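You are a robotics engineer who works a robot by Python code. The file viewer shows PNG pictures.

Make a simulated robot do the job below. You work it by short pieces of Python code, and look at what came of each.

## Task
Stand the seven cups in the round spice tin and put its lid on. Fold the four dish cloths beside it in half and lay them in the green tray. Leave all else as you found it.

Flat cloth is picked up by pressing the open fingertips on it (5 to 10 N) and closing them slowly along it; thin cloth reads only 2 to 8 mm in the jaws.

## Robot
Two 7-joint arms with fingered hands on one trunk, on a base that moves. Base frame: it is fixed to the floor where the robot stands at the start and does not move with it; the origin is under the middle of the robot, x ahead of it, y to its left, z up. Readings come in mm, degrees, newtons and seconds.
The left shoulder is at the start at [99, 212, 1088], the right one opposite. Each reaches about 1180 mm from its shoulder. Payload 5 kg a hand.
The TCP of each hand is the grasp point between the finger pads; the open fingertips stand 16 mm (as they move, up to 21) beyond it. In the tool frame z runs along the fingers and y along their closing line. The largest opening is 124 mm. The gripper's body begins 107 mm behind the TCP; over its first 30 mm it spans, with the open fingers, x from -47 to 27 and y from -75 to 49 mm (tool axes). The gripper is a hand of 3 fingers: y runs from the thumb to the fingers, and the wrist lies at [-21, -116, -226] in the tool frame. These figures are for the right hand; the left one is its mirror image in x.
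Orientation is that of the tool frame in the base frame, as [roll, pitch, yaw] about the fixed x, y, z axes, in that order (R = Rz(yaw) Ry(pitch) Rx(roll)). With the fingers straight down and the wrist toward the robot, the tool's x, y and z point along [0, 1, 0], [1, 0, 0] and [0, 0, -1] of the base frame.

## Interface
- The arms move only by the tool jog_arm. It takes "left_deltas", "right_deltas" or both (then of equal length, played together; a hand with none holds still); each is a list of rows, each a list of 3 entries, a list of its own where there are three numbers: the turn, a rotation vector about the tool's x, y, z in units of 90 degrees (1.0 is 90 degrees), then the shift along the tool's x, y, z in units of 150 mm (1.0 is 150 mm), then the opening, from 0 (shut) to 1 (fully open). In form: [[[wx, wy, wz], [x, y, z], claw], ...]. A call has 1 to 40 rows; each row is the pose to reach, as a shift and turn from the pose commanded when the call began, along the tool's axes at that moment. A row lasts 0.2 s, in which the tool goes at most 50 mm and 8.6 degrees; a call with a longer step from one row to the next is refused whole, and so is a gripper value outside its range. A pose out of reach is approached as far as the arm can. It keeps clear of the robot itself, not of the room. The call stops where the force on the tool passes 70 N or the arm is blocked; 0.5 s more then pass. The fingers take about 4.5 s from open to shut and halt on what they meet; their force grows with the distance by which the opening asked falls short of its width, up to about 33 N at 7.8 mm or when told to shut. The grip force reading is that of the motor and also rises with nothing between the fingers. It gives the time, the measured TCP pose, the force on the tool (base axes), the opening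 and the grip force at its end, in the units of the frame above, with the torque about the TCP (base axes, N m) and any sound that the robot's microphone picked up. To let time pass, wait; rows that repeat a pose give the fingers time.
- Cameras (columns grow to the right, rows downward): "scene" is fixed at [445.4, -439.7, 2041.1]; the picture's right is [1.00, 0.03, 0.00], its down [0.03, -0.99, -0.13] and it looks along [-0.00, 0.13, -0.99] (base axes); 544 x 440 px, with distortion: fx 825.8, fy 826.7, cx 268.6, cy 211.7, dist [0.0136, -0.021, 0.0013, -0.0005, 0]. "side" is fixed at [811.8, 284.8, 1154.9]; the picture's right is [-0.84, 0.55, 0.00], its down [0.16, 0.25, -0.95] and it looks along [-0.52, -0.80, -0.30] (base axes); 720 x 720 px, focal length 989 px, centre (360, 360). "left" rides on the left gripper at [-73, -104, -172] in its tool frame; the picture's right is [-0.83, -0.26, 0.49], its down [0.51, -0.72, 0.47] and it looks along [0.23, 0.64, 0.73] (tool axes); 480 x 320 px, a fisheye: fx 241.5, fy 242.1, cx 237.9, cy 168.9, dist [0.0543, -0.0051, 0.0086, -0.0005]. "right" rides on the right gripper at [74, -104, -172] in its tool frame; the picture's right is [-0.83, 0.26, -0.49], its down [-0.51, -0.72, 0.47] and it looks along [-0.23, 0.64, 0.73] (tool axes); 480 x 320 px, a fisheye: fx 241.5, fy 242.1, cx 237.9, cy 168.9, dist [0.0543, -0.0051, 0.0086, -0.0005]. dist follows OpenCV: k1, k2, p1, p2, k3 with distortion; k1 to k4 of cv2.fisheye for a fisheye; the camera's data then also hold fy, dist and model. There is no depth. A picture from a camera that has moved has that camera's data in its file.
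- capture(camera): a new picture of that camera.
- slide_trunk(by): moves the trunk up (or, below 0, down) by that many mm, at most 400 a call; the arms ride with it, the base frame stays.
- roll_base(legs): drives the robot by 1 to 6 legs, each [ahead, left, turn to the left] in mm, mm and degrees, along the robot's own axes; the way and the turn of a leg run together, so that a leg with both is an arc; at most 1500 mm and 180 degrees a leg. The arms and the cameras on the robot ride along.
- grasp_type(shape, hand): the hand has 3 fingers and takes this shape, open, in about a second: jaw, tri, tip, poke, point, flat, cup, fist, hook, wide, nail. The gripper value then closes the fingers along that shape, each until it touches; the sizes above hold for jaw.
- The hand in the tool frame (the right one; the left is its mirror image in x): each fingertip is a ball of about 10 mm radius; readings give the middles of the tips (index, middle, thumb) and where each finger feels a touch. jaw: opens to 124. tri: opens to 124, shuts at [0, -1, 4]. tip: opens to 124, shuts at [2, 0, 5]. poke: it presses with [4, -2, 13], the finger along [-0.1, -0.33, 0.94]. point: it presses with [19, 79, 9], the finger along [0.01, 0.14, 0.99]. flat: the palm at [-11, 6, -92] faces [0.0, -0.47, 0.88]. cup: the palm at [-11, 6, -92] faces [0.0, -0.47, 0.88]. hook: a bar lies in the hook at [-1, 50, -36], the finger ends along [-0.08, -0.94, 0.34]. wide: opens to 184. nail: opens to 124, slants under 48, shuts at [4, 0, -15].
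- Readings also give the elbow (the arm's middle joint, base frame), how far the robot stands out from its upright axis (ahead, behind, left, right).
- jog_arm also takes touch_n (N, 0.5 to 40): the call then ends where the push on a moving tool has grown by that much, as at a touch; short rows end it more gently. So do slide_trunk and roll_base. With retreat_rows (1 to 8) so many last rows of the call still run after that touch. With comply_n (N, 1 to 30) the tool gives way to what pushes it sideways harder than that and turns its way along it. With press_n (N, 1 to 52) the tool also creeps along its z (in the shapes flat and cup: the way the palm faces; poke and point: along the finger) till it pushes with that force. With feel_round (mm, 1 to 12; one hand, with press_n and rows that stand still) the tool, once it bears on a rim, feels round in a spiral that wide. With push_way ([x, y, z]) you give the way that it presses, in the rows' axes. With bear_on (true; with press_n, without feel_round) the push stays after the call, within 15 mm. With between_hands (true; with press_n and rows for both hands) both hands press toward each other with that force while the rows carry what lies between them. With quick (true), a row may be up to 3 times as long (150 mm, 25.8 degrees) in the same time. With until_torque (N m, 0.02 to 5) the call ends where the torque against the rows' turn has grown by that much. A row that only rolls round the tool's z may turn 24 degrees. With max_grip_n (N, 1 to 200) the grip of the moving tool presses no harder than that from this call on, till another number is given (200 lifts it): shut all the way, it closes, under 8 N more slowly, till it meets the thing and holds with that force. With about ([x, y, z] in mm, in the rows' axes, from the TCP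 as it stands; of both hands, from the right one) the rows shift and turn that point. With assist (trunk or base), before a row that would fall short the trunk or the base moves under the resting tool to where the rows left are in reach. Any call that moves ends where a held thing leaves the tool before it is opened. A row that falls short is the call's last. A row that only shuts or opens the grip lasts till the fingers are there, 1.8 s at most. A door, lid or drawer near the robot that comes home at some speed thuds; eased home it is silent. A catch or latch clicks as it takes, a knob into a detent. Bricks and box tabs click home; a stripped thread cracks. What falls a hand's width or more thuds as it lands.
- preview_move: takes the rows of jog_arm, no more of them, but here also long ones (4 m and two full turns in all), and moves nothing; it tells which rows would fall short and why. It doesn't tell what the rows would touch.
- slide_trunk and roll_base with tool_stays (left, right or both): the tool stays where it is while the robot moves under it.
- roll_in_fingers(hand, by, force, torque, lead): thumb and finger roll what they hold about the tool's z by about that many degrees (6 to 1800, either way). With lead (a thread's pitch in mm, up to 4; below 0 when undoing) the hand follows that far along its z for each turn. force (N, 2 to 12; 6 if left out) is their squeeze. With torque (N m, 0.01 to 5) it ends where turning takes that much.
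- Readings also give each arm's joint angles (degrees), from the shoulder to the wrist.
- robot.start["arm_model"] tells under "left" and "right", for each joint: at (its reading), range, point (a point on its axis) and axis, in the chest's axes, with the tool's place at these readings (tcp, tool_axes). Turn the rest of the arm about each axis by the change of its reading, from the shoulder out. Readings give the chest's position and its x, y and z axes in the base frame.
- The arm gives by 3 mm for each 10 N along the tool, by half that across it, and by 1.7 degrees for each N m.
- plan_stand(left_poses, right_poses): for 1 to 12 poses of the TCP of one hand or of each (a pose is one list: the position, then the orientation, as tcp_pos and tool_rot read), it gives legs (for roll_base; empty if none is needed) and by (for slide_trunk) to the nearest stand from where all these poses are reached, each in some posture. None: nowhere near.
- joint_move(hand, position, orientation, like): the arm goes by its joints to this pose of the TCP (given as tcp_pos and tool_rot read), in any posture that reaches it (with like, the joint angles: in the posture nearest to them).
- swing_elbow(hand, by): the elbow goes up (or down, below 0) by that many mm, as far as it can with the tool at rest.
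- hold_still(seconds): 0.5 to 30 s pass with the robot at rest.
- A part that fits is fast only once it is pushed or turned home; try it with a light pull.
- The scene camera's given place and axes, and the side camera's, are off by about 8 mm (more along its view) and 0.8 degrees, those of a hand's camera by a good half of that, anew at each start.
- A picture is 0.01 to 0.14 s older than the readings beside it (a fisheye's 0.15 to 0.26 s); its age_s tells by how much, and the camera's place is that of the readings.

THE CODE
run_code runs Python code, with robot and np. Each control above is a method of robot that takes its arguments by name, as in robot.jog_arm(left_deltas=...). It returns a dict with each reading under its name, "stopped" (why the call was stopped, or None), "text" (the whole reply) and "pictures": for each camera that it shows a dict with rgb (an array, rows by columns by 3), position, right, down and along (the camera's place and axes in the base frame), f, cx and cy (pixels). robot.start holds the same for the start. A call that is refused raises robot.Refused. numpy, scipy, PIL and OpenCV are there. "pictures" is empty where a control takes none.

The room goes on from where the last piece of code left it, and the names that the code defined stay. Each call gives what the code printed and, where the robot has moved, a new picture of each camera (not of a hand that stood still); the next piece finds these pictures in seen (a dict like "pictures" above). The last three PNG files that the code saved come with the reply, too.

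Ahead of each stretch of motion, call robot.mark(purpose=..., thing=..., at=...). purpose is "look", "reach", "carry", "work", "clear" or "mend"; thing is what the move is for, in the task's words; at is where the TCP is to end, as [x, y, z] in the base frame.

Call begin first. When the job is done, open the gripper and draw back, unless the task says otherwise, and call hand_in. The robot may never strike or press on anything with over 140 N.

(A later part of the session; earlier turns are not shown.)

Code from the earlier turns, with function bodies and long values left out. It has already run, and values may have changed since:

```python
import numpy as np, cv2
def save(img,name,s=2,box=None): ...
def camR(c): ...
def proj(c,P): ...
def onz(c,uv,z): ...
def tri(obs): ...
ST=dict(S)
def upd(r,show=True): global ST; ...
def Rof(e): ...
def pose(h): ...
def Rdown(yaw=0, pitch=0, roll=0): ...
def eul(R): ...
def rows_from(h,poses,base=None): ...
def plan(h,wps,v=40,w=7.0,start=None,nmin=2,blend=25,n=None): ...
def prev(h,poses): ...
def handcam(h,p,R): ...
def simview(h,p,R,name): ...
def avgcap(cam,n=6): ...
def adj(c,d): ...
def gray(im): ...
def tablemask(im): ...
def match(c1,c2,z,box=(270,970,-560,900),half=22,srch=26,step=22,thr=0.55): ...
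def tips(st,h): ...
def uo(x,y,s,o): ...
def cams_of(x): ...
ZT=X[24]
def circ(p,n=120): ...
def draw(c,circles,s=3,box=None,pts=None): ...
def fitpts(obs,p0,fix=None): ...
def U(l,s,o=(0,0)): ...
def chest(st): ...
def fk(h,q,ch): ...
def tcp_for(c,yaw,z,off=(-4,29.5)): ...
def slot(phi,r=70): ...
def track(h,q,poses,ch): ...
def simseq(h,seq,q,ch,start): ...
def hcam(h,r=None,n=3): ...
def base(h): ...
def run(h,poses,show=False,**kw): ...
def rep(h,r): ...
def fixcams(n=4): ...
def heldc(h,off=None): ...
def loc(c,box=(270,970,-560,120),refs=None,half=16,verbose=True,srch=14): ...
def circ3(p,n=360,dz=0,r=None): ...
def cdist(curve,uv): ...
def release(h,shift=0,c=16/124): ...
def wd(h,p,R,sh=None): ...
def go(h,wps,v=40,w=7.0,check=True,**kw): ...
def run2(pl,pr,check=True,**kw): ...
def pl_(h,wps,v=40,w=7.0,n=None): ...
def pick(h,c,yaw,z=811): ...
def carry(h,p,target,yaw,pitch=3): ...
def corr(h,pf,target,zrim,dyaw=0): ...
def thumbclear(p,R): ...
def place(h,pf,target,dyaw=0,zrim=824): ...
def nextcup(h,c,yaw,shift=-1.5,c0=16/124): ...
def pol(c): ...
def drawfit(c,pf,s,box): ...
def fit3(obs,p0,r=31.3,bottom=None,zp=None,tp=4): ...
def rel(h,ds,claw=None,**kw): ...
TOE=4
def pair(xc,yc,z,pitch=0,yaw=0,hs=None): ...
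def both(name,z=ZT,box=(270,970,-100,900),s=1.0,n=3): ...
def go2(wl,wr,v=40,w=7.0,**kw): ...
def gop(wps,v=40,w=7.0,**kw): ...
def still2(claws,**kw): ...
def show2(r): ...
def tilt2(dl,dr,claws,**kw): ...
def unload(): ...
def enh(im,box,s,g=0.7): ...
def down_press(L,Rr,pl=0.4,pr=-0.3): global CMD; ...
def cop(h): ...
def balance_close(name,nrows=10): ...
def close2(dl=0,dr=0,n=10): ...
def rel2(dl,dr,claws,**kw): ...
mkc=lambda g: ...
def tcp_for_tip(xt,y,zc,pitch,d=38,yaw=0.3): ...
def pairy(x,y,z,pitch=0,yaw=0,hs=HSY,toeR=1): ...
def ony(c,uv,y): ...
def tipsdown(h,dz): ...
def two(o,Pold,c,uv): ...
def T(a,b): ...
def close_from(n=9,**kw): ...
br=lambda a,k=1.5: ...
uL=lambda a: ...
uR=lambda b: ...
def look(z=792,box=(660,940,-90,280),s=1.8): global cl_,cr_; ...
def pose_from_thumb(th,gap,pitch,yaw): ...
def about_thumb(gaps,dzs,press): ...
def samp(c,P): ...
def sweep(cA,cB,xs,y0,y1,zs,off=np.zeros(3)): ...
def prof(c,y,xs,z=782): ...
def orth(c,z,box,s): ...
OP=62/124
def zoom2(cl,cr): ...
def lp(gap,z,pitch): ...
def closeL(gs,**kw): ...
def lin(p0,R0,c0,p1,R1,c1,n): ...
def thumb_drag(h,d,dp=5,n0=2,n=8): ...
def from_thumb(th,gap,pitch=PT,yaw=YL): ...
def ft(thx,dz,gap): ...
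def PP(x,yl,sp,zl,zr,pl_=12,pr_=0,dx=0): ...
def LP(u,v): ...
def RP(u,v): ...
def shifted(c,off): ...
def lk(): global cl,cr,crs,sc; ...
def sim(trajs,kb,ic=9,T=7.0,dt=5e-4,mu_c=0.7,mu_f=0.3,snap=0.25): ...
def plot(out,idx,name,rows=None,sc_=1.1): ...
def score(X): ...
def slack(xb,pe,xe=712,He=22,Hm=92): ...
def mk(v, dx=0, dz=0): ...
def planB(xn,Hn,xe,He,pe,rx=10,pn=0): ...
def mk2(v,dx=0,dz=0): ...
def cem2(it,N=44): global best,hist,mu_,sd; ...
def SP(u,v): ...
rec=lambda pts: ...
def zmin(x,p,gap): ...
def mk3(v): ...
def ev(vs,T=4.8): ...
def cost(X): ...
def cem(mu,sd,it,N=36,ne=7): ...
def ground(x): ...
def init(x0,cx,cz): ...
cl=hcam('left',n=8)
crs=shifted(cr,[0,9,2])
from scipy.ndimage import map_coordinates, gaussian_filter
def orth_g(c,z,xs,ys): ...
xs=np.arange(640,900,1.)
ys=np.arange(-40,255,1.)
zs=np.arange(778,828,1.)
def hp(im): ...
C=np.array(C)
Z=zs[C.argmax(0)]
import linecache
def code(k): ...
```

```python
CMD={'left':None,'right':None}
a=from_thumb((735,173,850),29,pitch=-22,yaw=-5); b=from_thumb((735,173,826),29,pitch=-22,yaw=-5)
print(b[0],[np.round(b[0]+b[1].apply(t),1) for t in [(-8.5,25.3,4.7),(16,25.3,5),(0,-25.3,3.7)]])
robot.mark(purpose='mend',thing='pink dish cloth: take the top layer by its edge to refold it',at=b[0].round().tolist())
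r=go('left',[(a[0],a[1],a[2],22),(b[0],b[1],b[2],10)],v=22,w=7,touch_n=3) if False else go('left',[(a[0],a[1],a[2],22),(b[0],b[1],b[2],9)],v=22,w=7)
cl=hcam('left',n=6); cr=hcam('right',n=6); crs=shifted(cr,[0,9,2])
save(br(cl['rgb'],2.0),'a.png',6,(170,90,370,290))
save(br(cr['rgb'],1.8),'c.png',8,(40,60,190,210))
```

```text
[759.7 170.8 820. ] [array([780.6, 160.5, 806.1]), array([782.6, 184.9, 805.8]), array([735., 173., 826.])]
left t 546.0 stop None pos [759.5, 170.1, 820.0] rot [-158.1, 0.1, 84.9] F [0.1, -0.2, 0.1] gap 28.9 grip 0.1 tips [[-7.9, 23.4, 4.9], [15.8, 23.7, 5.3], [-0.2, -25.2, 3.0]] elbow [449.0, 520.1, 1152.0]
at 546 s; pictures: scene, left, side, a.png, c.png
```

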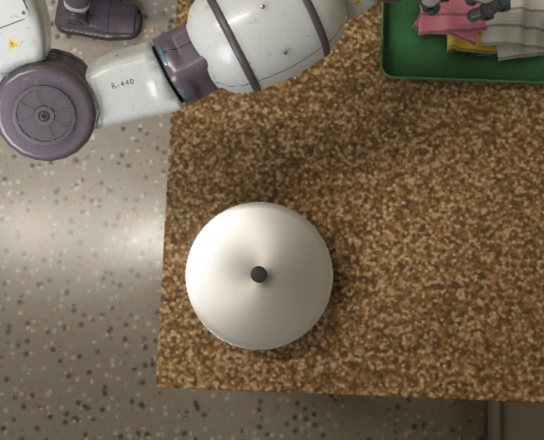

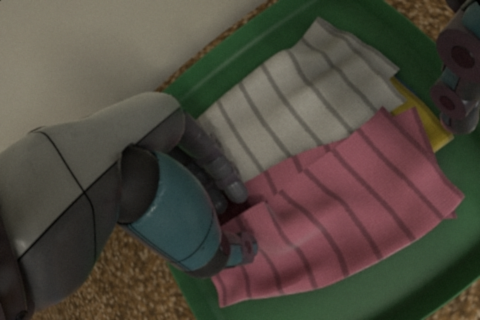

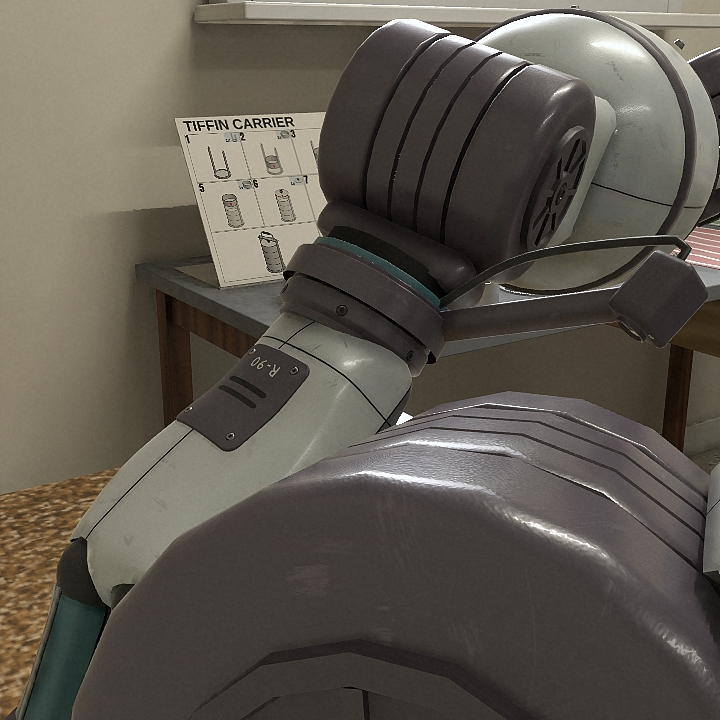

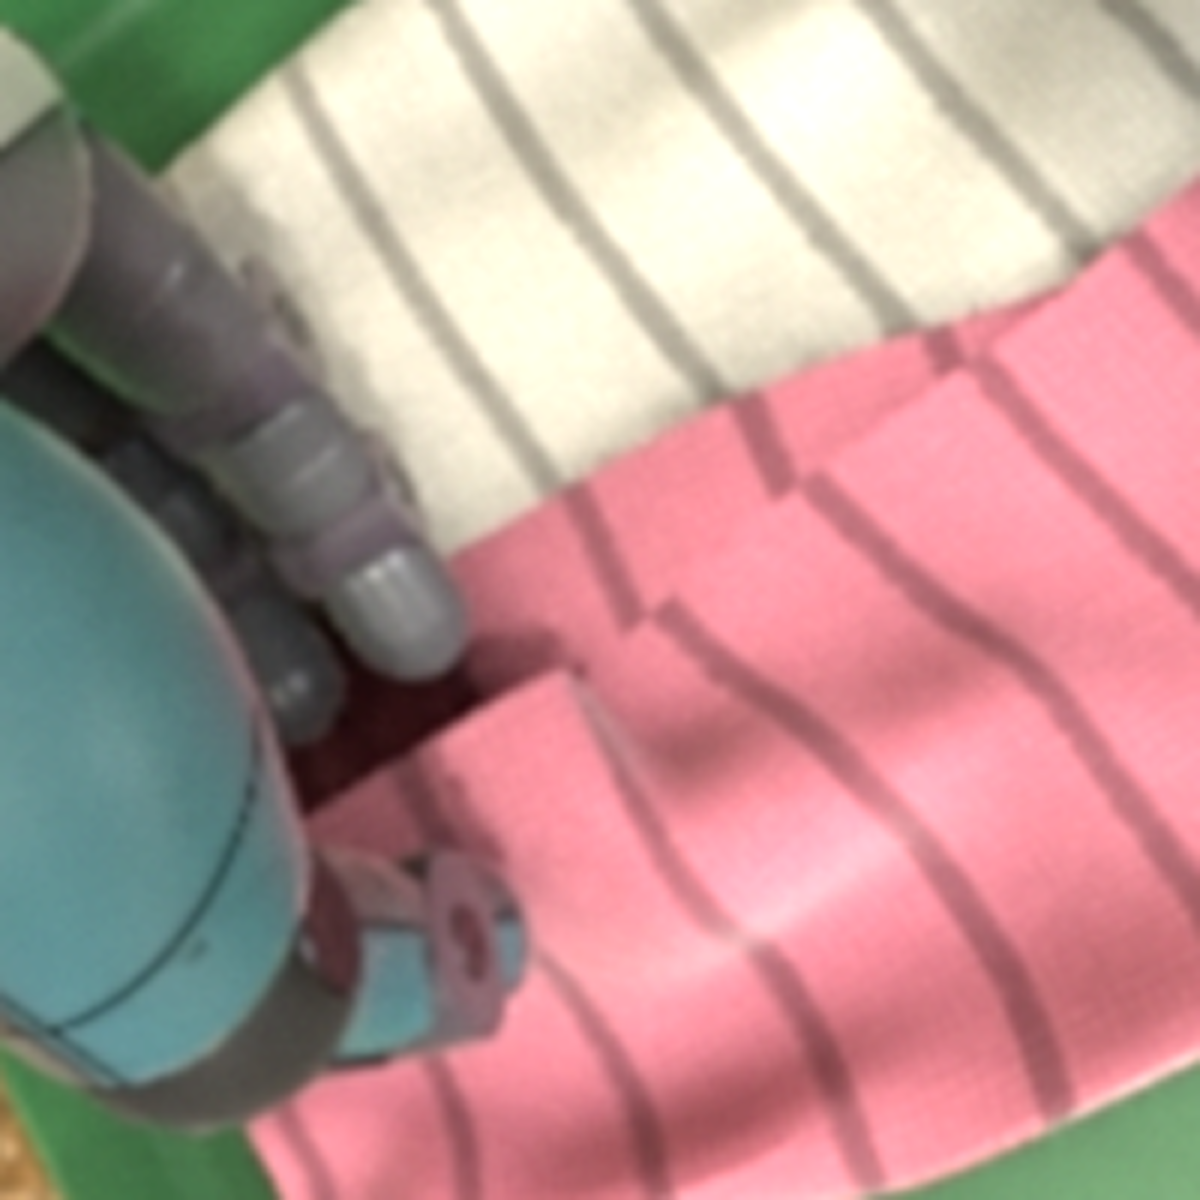

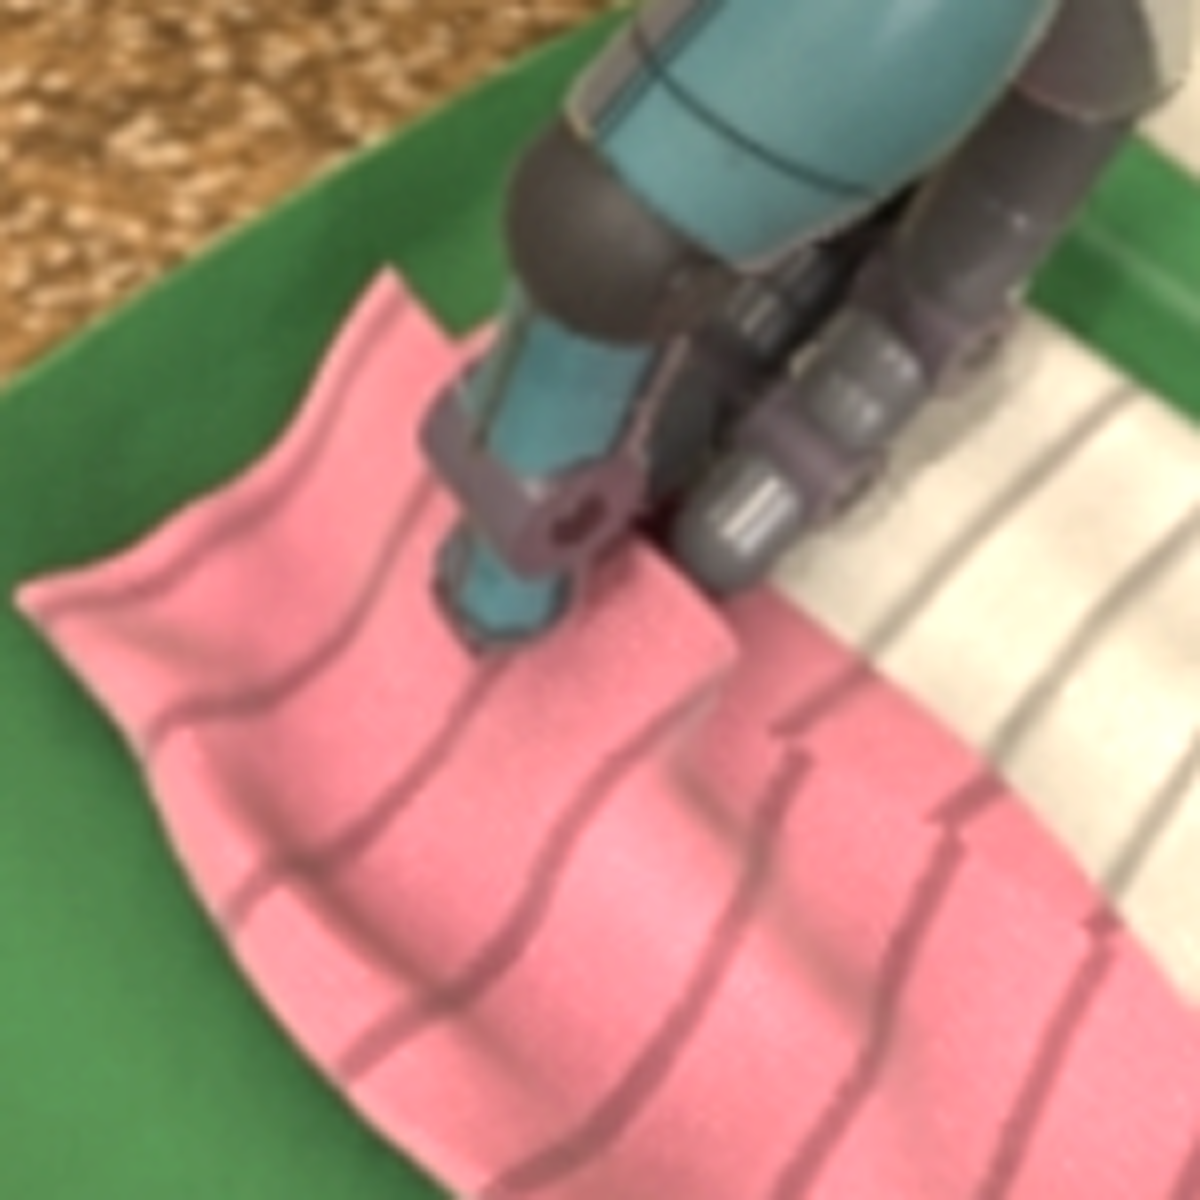

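```python
A_=lambda u,v:(170+(u+.5)/6-.5,90+(v+.5)/6-.5); C_=lambda u,v:(40+(u+.5)/8-.5,60+(v+.5)/8-.5)
print(np.round(tips(ST,'left'),1))
for k,(a,b) in {'index':((408,622),(722,537)),'wrinkle corner':((565,672),(738,650)),'s5 top end':((665,605),(800,750)),'s6 bot end':((575,487),(868,665)),'s4 top end':((812,480),(955,835))}.items():
    P,e=tri([(cl,A_(*a)),(crs,C_(*b))]); print(k,np.round(P,1),e)
print('proj tips L',[np.round((np.array(proj(cl,t)).ravel()-[170,90])*6) for t in tips(ST,'left')])
print('proj tips R',[np.round((np.array(proj(crs,t)).ravel()-[40,60])*8) for t in tips(ST,'left')])
for z in (802,806,810,814,818):
    print(z,'L',[np.round(onz(cl,A_(*p),z)[:2],1) for p in [(565,672),(408,752),(305,812)]],'R',[np.round(onz(crs,C_(*p),z)[:2],1) for p in [(738,640),(640,535),(455,345),(390,268)]])
```

```text
[[778.6 160.4 806.7]
 [780.8 184.  806.2]
 [735.1 172.1 826.6]]
index [777.7 160.9 803.4] [[0.8, -0.7], [-0.6, -0.4]]
wrinkle corner [756.7 143.1 809.6] [[0.9, -0.8], [-0.6, -0.4]]
s5 top end [759.2 128.1 793.3] [[0.6, -0.6], [-0.5, -0.3]]
s6 bot end [783.3 129.8 790.9] [[0.6, -0.6], [-0.5, -0.3]]
s4 top end [761.5  98.9 795.8] [[0.6, -0.8], [-0.6, -0.3]]
proj tips L [array([402., 608.]), array([277., 680.]), array([443., 914.])]
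proj tips R [array([723., 516.]), array([623., 433.]), array([511., 550.])]
802 L [array([757.8, 145.6]), array([761.2, 173. ]), array([762.4, 192.9])] R [array([763.7, 145.5]), array([769.1, 170.6]), array([777.9, 220.7]), array([782.8, 241.5])]
806 L [array([757.2, 144.8]), array([760.4, 171.7]), array([761.6, 191.2])] R [array([760.8, 144.3]), array([766.1, 169. ]), array([774.8, 218.3]), array([779.7, 238.8])]
810 L [array([756.5, 144. ]), array([759.7, 170.4]), array([760.8, 189.4])] R [array([758. , 143.1]), array([763.2, 167.4]), array([771.8, 215.9]), array([776.6, 236.1])]
814 L [array([755.8, 143.2]), array([759., 169.]), array([760.1, 187.7])] R [array([755.2, 141.9]), array([760.3, 165.9]), array([768.7, 213.6]), array([773.4, 233.5])]
818 L [array([755.1, 142.4]), array([758.2, 167.7]), array([759.3, 186. ])] R [array([752.3, 140.7]), array([757.4, 164.3]), array([765.7, 211.2]), array([770.3, 230.8])]
at 546 s; pictures: none, as the robot has not moved
```

```python
gs=[25.8,22.6,19.4,16.2,13,9.8,6.6,3.4,0]
fz=[806.4,806.4,806.8,807.8,810.5,815,818.5,820.5,822]
tx=[734.5,734,733.5,733,732.5,732,732,732,732]; tz=[825.5,824.5,823.5,822.5,822,822,822,822,822]
ps=[]
for g,f,x,z in zip(gs,fz,tx,tz):
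    pt=np.degrees(np.arcsin((f+1.2-z)/(g+21.6))); ps.append(from_thumb((x,172.5,z),g,pitch=pt,yaw=-5))
print([round(float(np.degrees((a[1].inv()*b[1]).magnitude())),1) for a,b in zip(ps,ps[1:])])
robot.mark(purpose='mend',thing='pink dish cloth: take the top layer by its edge to refold it',at=ps[-1][0].round().tolist())
r=run('left',ps+[ps[-1]],max_grip_n=16)
lk()
save(br(cl['rgb'],2.0),'a.png',6,(170,110,370,300))
save(br(cr['rgb'],1.8),'c.png',8,(40,60,190,210))
```

```text
[0.3, 0.3, 1.3, 3.6, 6.7, 6.0, 4.0, 3.9]
left t 548.5 stop None pos [742.0, 170.5, 826.0] rot [176.8, 0.3, 85.0] F [0.3, -0.2, -0.1] gap 5.4 grip 15.7 tips [[-8.0, 9.8, 3.9], [14.6, 8.6, 3.7], [0.3, -6.7, 1.1]] elbow [447.0, 605.1, 1129.8]
at 549 s; pictures: scene, left, side, s.png, a.png, c.png
```

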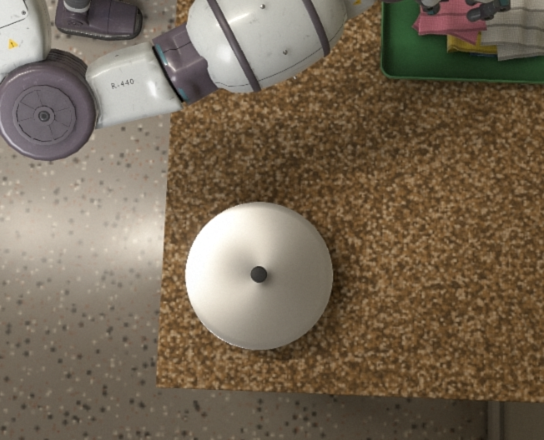

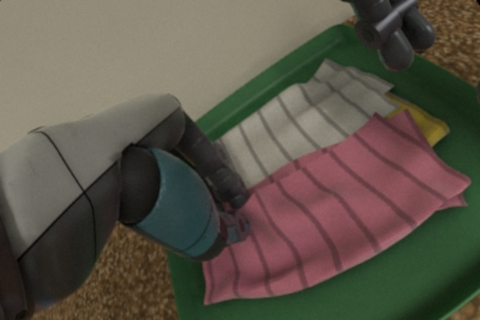

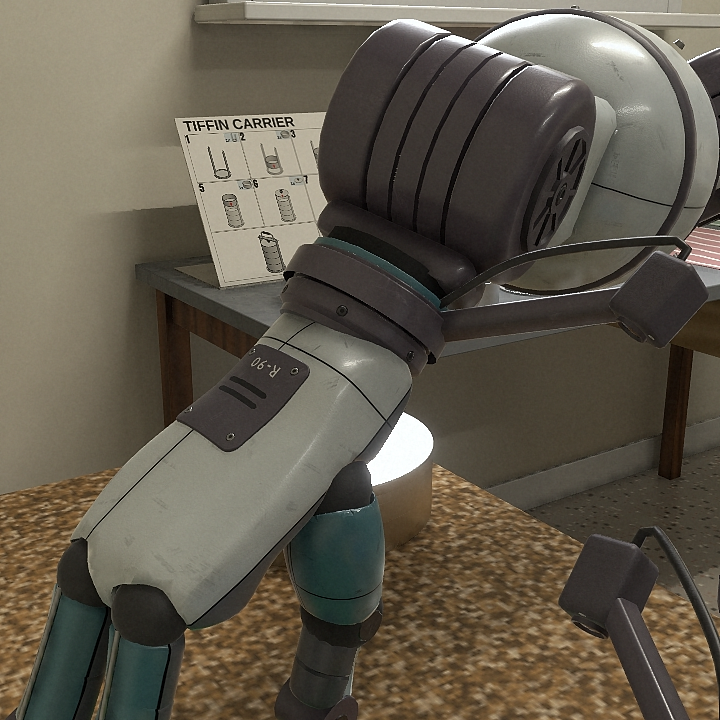

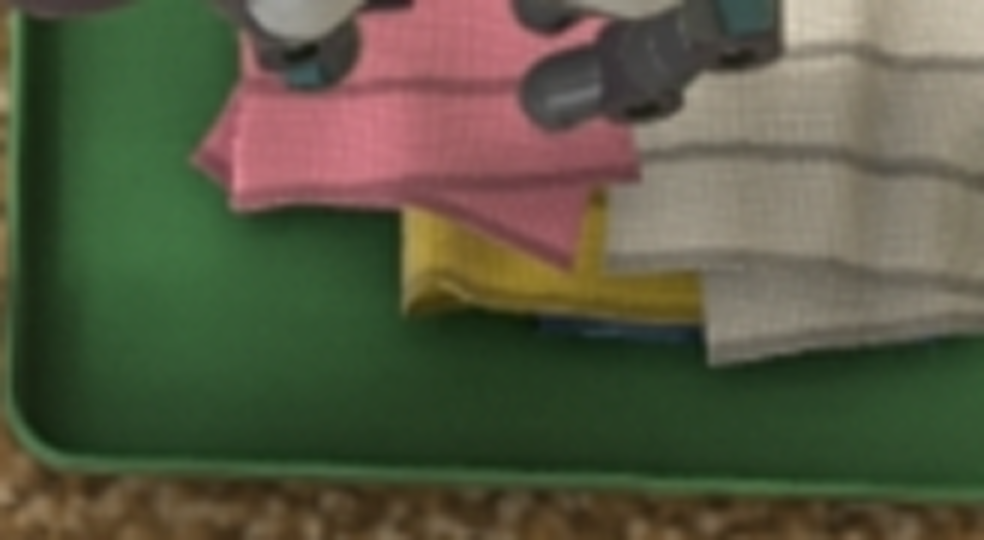

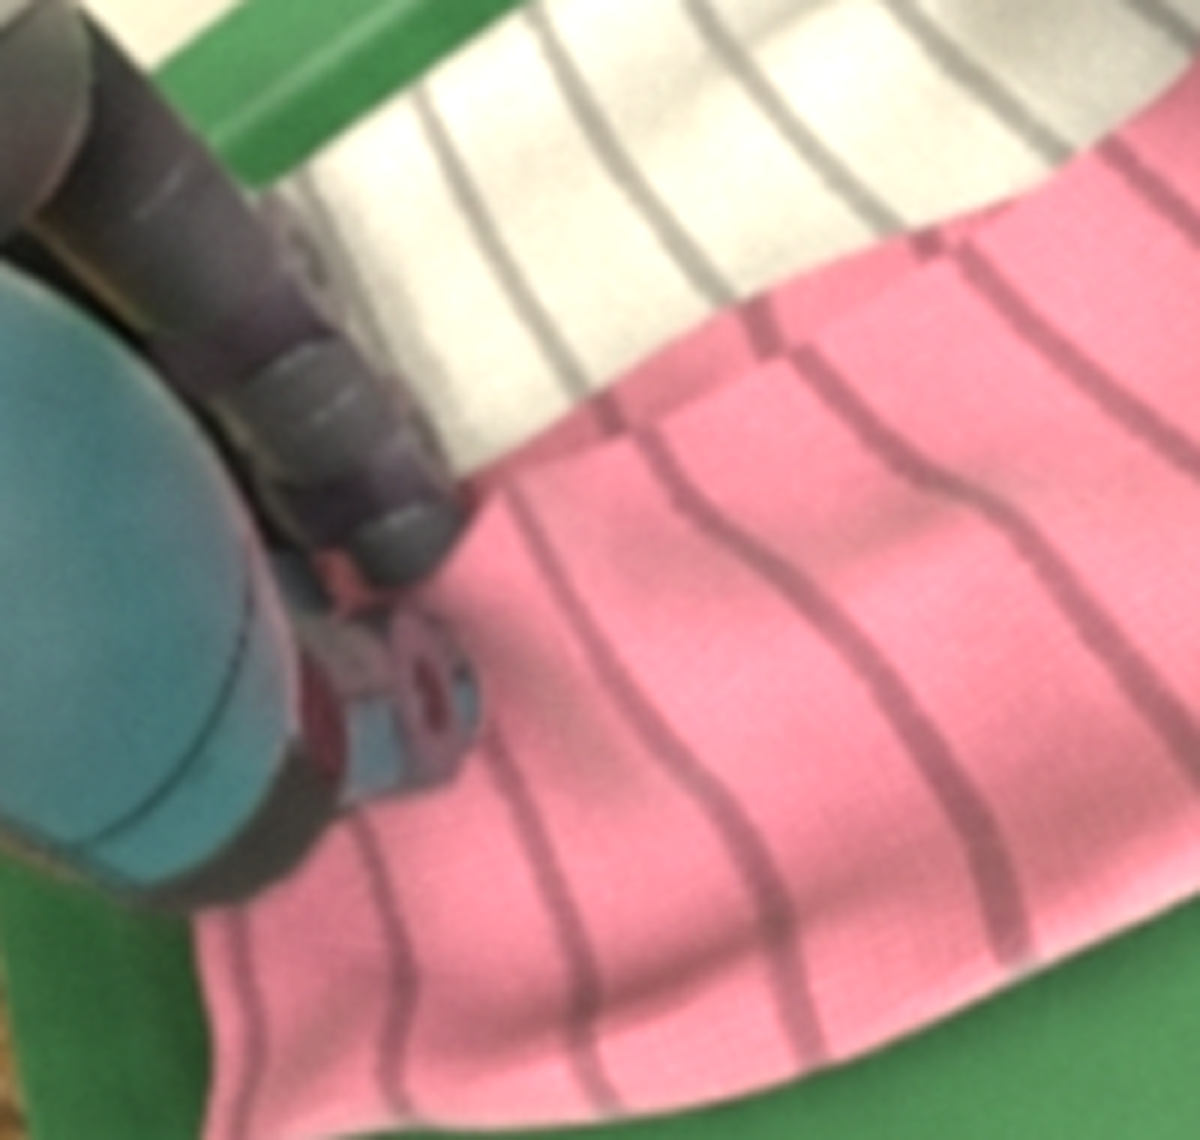

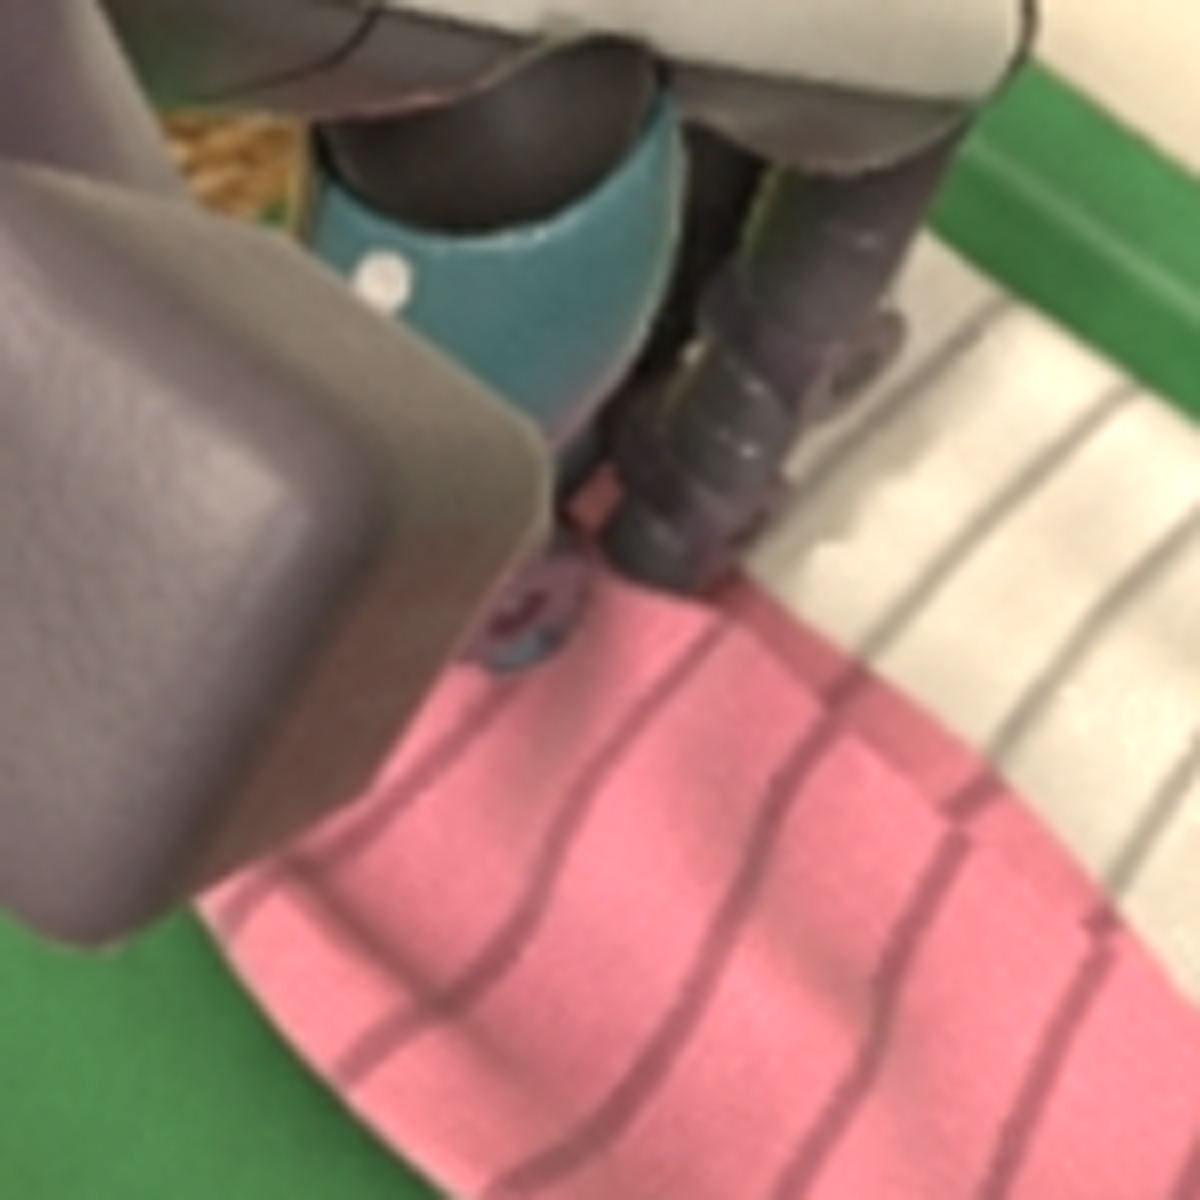

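```python
wl=[((738,168,850),Rdown(-8,2),0),((722,158,882),Rdown(-14,0),0)]
wr=[((725,0,893),Rdown(12,-8),0.27),((768,8,872),Rdown(12,-20),0.24)]
a_=pl_('left',wl,12,6); b_=pl_('right',wr,16,6); n=max(len(a_),len(b_)); a_=pl_('left',wl,12,6,n=n); b_=pl_('right',wr,16,6,n=n)
print([round(float(np.linalg.norm(p[0]+p[1].apply([-73,-104,-172])-q[0]-q[1].apply([74,-104,-172])-[0,9,2]))) for p,q in zip(a_,b_)])
robot.mark(purpose='mend',thing='pink dish cloth: lift the top layer to refold it',at=[722,158,882])
r=run2(a_,b_)
lk()
```

```text
[90, 82, 75, 74, 79, 96, 112, 117]
left t 551.4 stop None pos [721.5, 156.8, 881.7] rot [180.0, 0.3, 76.3] F [0.1, 0.1, -0.1] gap 1.8 grip 16.0 tips [[-7.8, 9.1, 4.9], [16.0, 6.8, 3.3], [1.0, -6.7, 2.3]] elbow [460.0, 617.9, 1161.8]
right pos [767.8, 8.0, 872.2] rot [-159.8, -0.1, 102.1] F [-0.3, 0.2, 0.6] gap 29.2 grip 0.2 tips [[9.2, 23.5, 4.4], [-16.5, 24.7, 4.8], [-1.1, -25.4, 3.7]] elbow [311.2, -114.8, 1099.0]
at 552 s; pictures: scene, right, left, side, l.png, s.png
```

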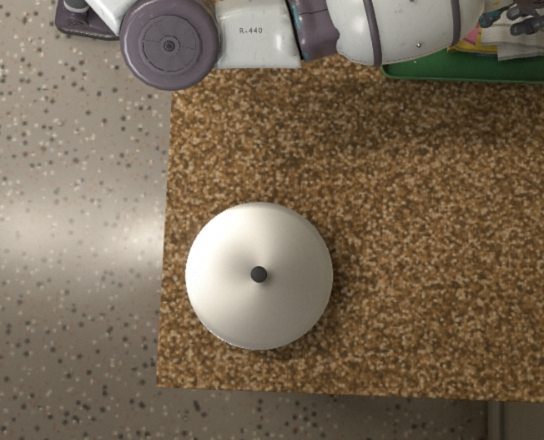

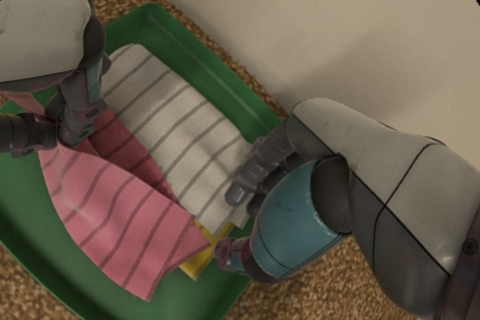

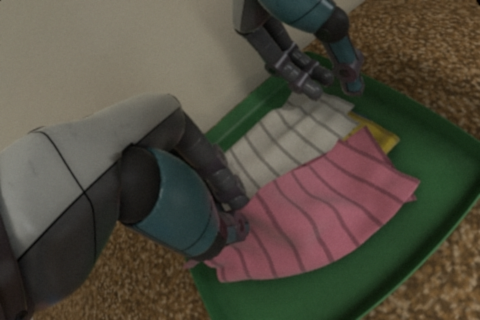

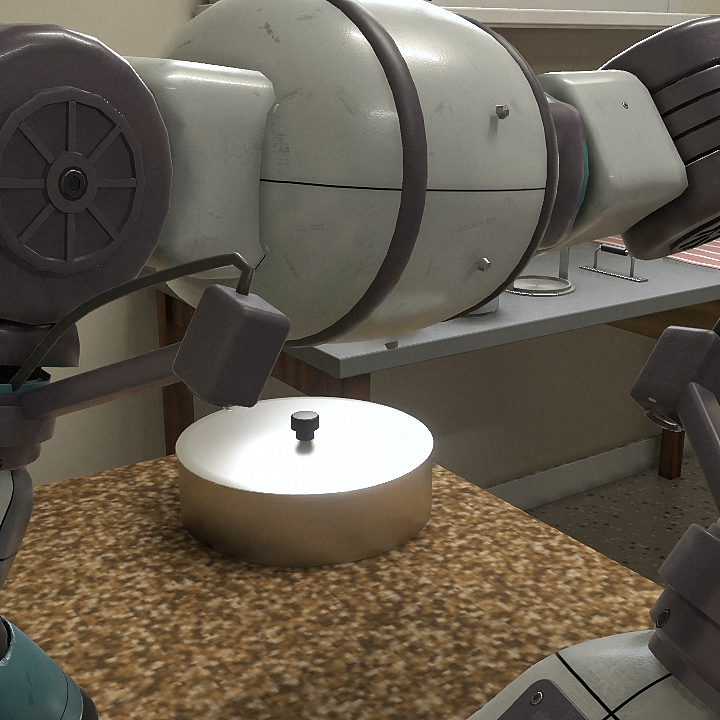

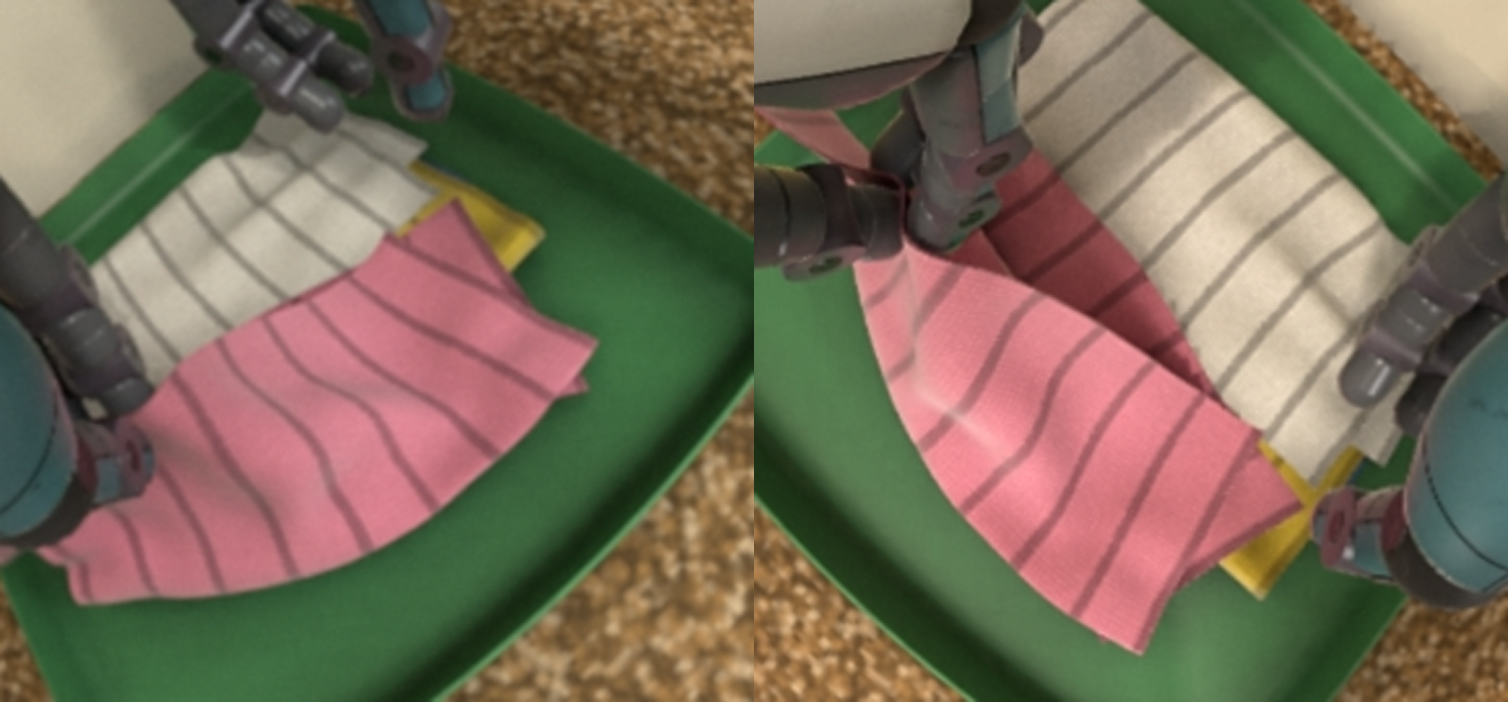

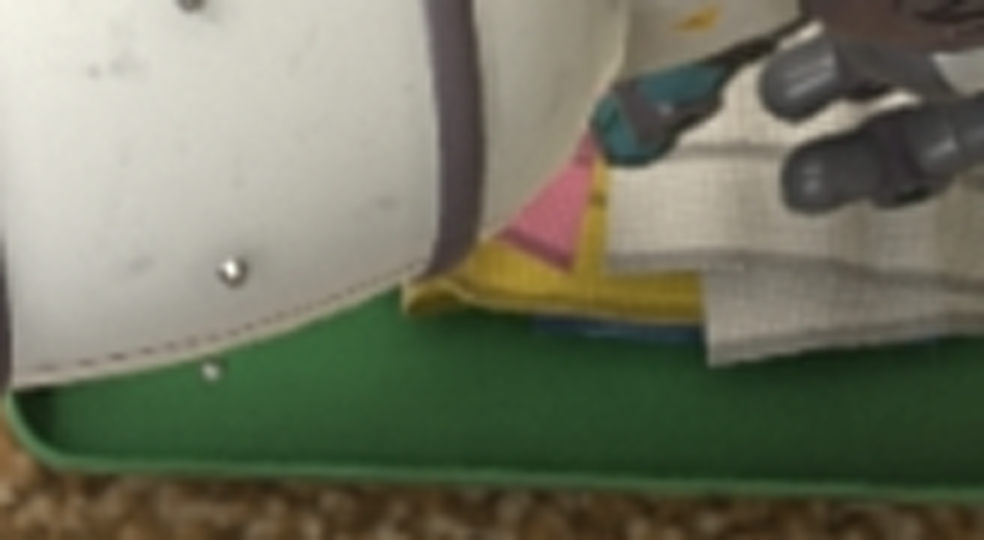

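```python
for k,(a,b) in {'corner':((388,235),(1259,430)),'s2':((350,272),(1205,396)),'s3':((308,298),(1153,360)),'s4':((263,318),(1098,324)),'s5':((218,341),(1040,294)),'s6':((175,374),(960,262)),'botR':((458,198),(1303,508)),'foldR':((598,343),(1143,654)),'yellow':((545,232),(1262,599)),'Ridx':((325,112),(1365,385))}.items():
    P,e=tri([(cl,LP(*a)),(crs,RP(*b))]); print(k,np.round(P,1),e)
print(np.round(tips(ST,'right'),1))
for t in tips(ST,'right'): print((np.array(proj(cl,t+[0,9,2])).ravel()-[190,50])*2.6,(np.array(proj(cr,t)).ravel()-[0,50])*2.6+[754,0])
save(br(cr['rgb'],1.8),'c.png',6,(0,70,230,310))
```

```text
corner [757.5  20.9 799.7] [[0.3, -0.1], [-0.1, -0.3]]
s2 [752.6  48.1 806.6] [[0.6, -0.2], [-0.3, -0.6]]
s3 [747.5  72.6 822.4] [[0.7, -0.2], [-0.3, -0.7]]
s4 [741.4  94.  843.4] [[0.8, -0.3], [-0.4, -0.9]]
s5 [734.1 112.1 861.9] [[1.8, -0.5], [-0.9, -2.0]]
s6 [722.8 130.3 881. ] [[1.1, -0.3], [-0.5, -1.2]]
botR [743.9 -13.9 803. ] [[0.4, -0.2], [-0.3, -0.5]]
foldR [654.   -0.6 797.8] [[0.5, -0.3], [-0.2, -0.5]]
yellow [702.7 -25.3 800.5] [[0.1, -0.1], [-0.1, -0.2]]
Ridx [785.2  13.4 860.2] [[1.6, -0.8], [-1.0, -1.9]]
[[785.9  21.3 860. ]
 [792.3  -3.6 859.1]
 [743.5   1.7 877.5]]
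[297.5 130.3] [1362.8  379.9]
[329.3  89.9] [1421.9  411.7]
[396.3 112.3] [1349.   518.4]
at 552 s; pictures: c.png
```

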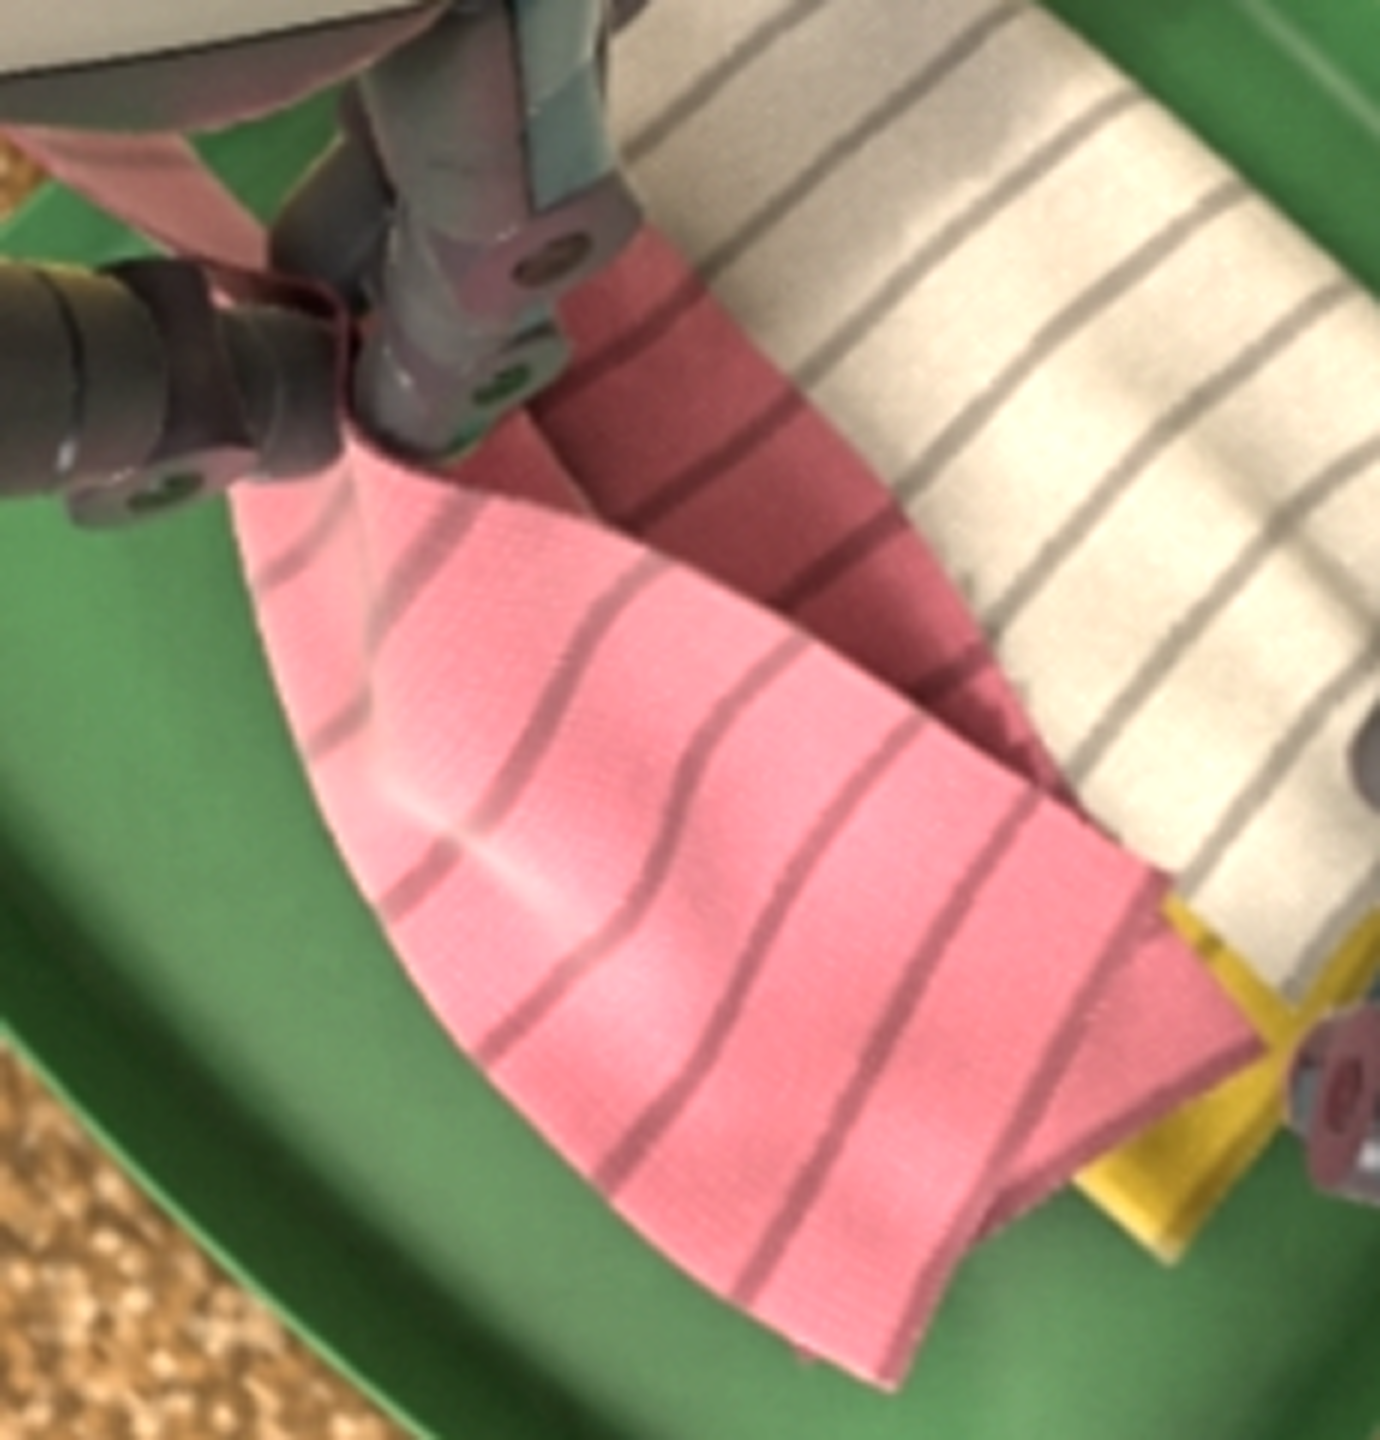

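```python
from scipy.optimize import least_squares
cl=hcam('left',n=6); cr=hcam('right',n=6)
save(br(cl['rgb'],2.0),'a.png',7,(260,40,440,220))
obs={'corner':((388,235),(1259,430)),'s2':((350,272),(1205,396)),'s3':((308,298),(1153,360)),'s4':((263,318),(1098,324)),'s5':((218,341),(1040,294)),'s6':((175,374),(960,262)),'botR':((458,198),(1303,508)),'foldR':((598,343),(1143,654)),'yellow':((545,232),(1262,599))}
print('L only botR',onz(cl,LP(458,198),791),'yellow',onz(cl,LP(545,232),790),'foldR',onz(cl,LP(598,343),797))
print('R only botR',onz(cr,RP(1303,508),791),'yellow',onz(cr,RP(1262,599),790),'foldR',onz(cr,RP(1143,654),797))
for off in ([0,9,2],[5,0,0],[8,2,0]):
    c2=shifted(cr,off); print(off)
    for k,(a,b) in obs.items():
        P,e=tri([(cl,LP(*a)),(c2,RP(*b))]); print('  ',k,np.round(P,1),e)
```

```text
L only botR [750.8 -19.5 791. ] yellow [706.8 -31.  790. ] foldR [654.3  -0.4 797. ]
R only botR [744.9  -9.6 791. ] yellow [701.8 -20.7 790. ] foldR [653.    7.2 797. ]
[0, 9, 2]
   corner [757.5  20.9 799.7] [[0.3, -0.1], [-0.1, -0.3]]
   s2 [752.6  48.1 806.6] [[0.6, -0.2], [-0.3, -0.6]]
   s3 [747.5  72.6 822.4] [[0.7, -0.2], [-0.3, -0.7]]
   s4 [741.4  94.  843.4] [[0.8, -0.3], [-0.4, -0.9]]
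   s5 [734.1 112.1 861.9] [[1.8, -0.5], [-0.9, -2.0]]
   s6 [722.8 130.3 881. ] [[1.1, -0.3], [-0.5, -1.2]]
   botR [743.9 -13.9 803. ] [[0.4, -0.2], [-0.3, -0.5]]
   foldR [654.   -0.6 797.8] [[0.5, -0.3], [-0.2, -0.5]]
   yellow [702.7 -25.3 800.5] [[0.1, -0.1], [-0.1, -0.2]]
[5, 0, 0]
   corner [749.5  29.3 814.9] [[-2.0, 0.9], [1.1, 2.2]]
   s2 [744.6  55.  821.9] [[-2.0, 0.8], [1.0, 2.2]]
   s3 [739.8  78.2 837.2] [[-2.2, 0.8], [1.1, 2.4]]
   s4 [733.9  98.3 857.2] [[-2.5, 0.8], [1.2, 2.7]]
   s5 [727.1 115.2 874.7] [[-1.8, 0.5], [0.9, 2.0]]
   s6 [716.4 132.1 893. ] [[-3.1, 0.7], [1.4, 3.3]]
   botR [736.7  -3.7 817.4] [[-1.6, 0.9], [0.9, 1.7]]
   foldR [651.6   9.8 815.3] [[-1.7, 0.9], [0.8, 1.7]]
   yellow [697.5 -14.1 816. ] [[-1.8, 1.0], [1.0, 1.9]]
[8, 2, 0]
   corner [746.5  29.3 818.7] [[-0.8, 0.4], [0.4, 0.9]]
   s2 [741.8  54.6 825.6] [[-0.7, 0.3], [0.4, 0.8]]
   s3 [737.   77.4 840.5] [[-0.9, 0.3], [0.4, 0.9]]
   s4 [731.2  97.2 860.2] [[-1.0, 0.3], [0.5, 1.1]]
   s5 [724.5 113.9 877.5] [[-0.2, 0.1], [0.1, 0.3]]
   s6 [713.9 130.6 895.5] [[-1.3, 0.3], [0.6, 1.4]]
   botR [733.9  -3.1 821.5] [[-0.4, 0.2], [0.2, 0.5]]
   foldR [650.3  10.1 819.2] [[-0.4, 0.2], [0.2, 0.4]]
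   yellow [695.5 -13.3 820.2] [[-0.6, 0.4], [0.3, 0.7]]
at 552 s; pictures: a.png
```

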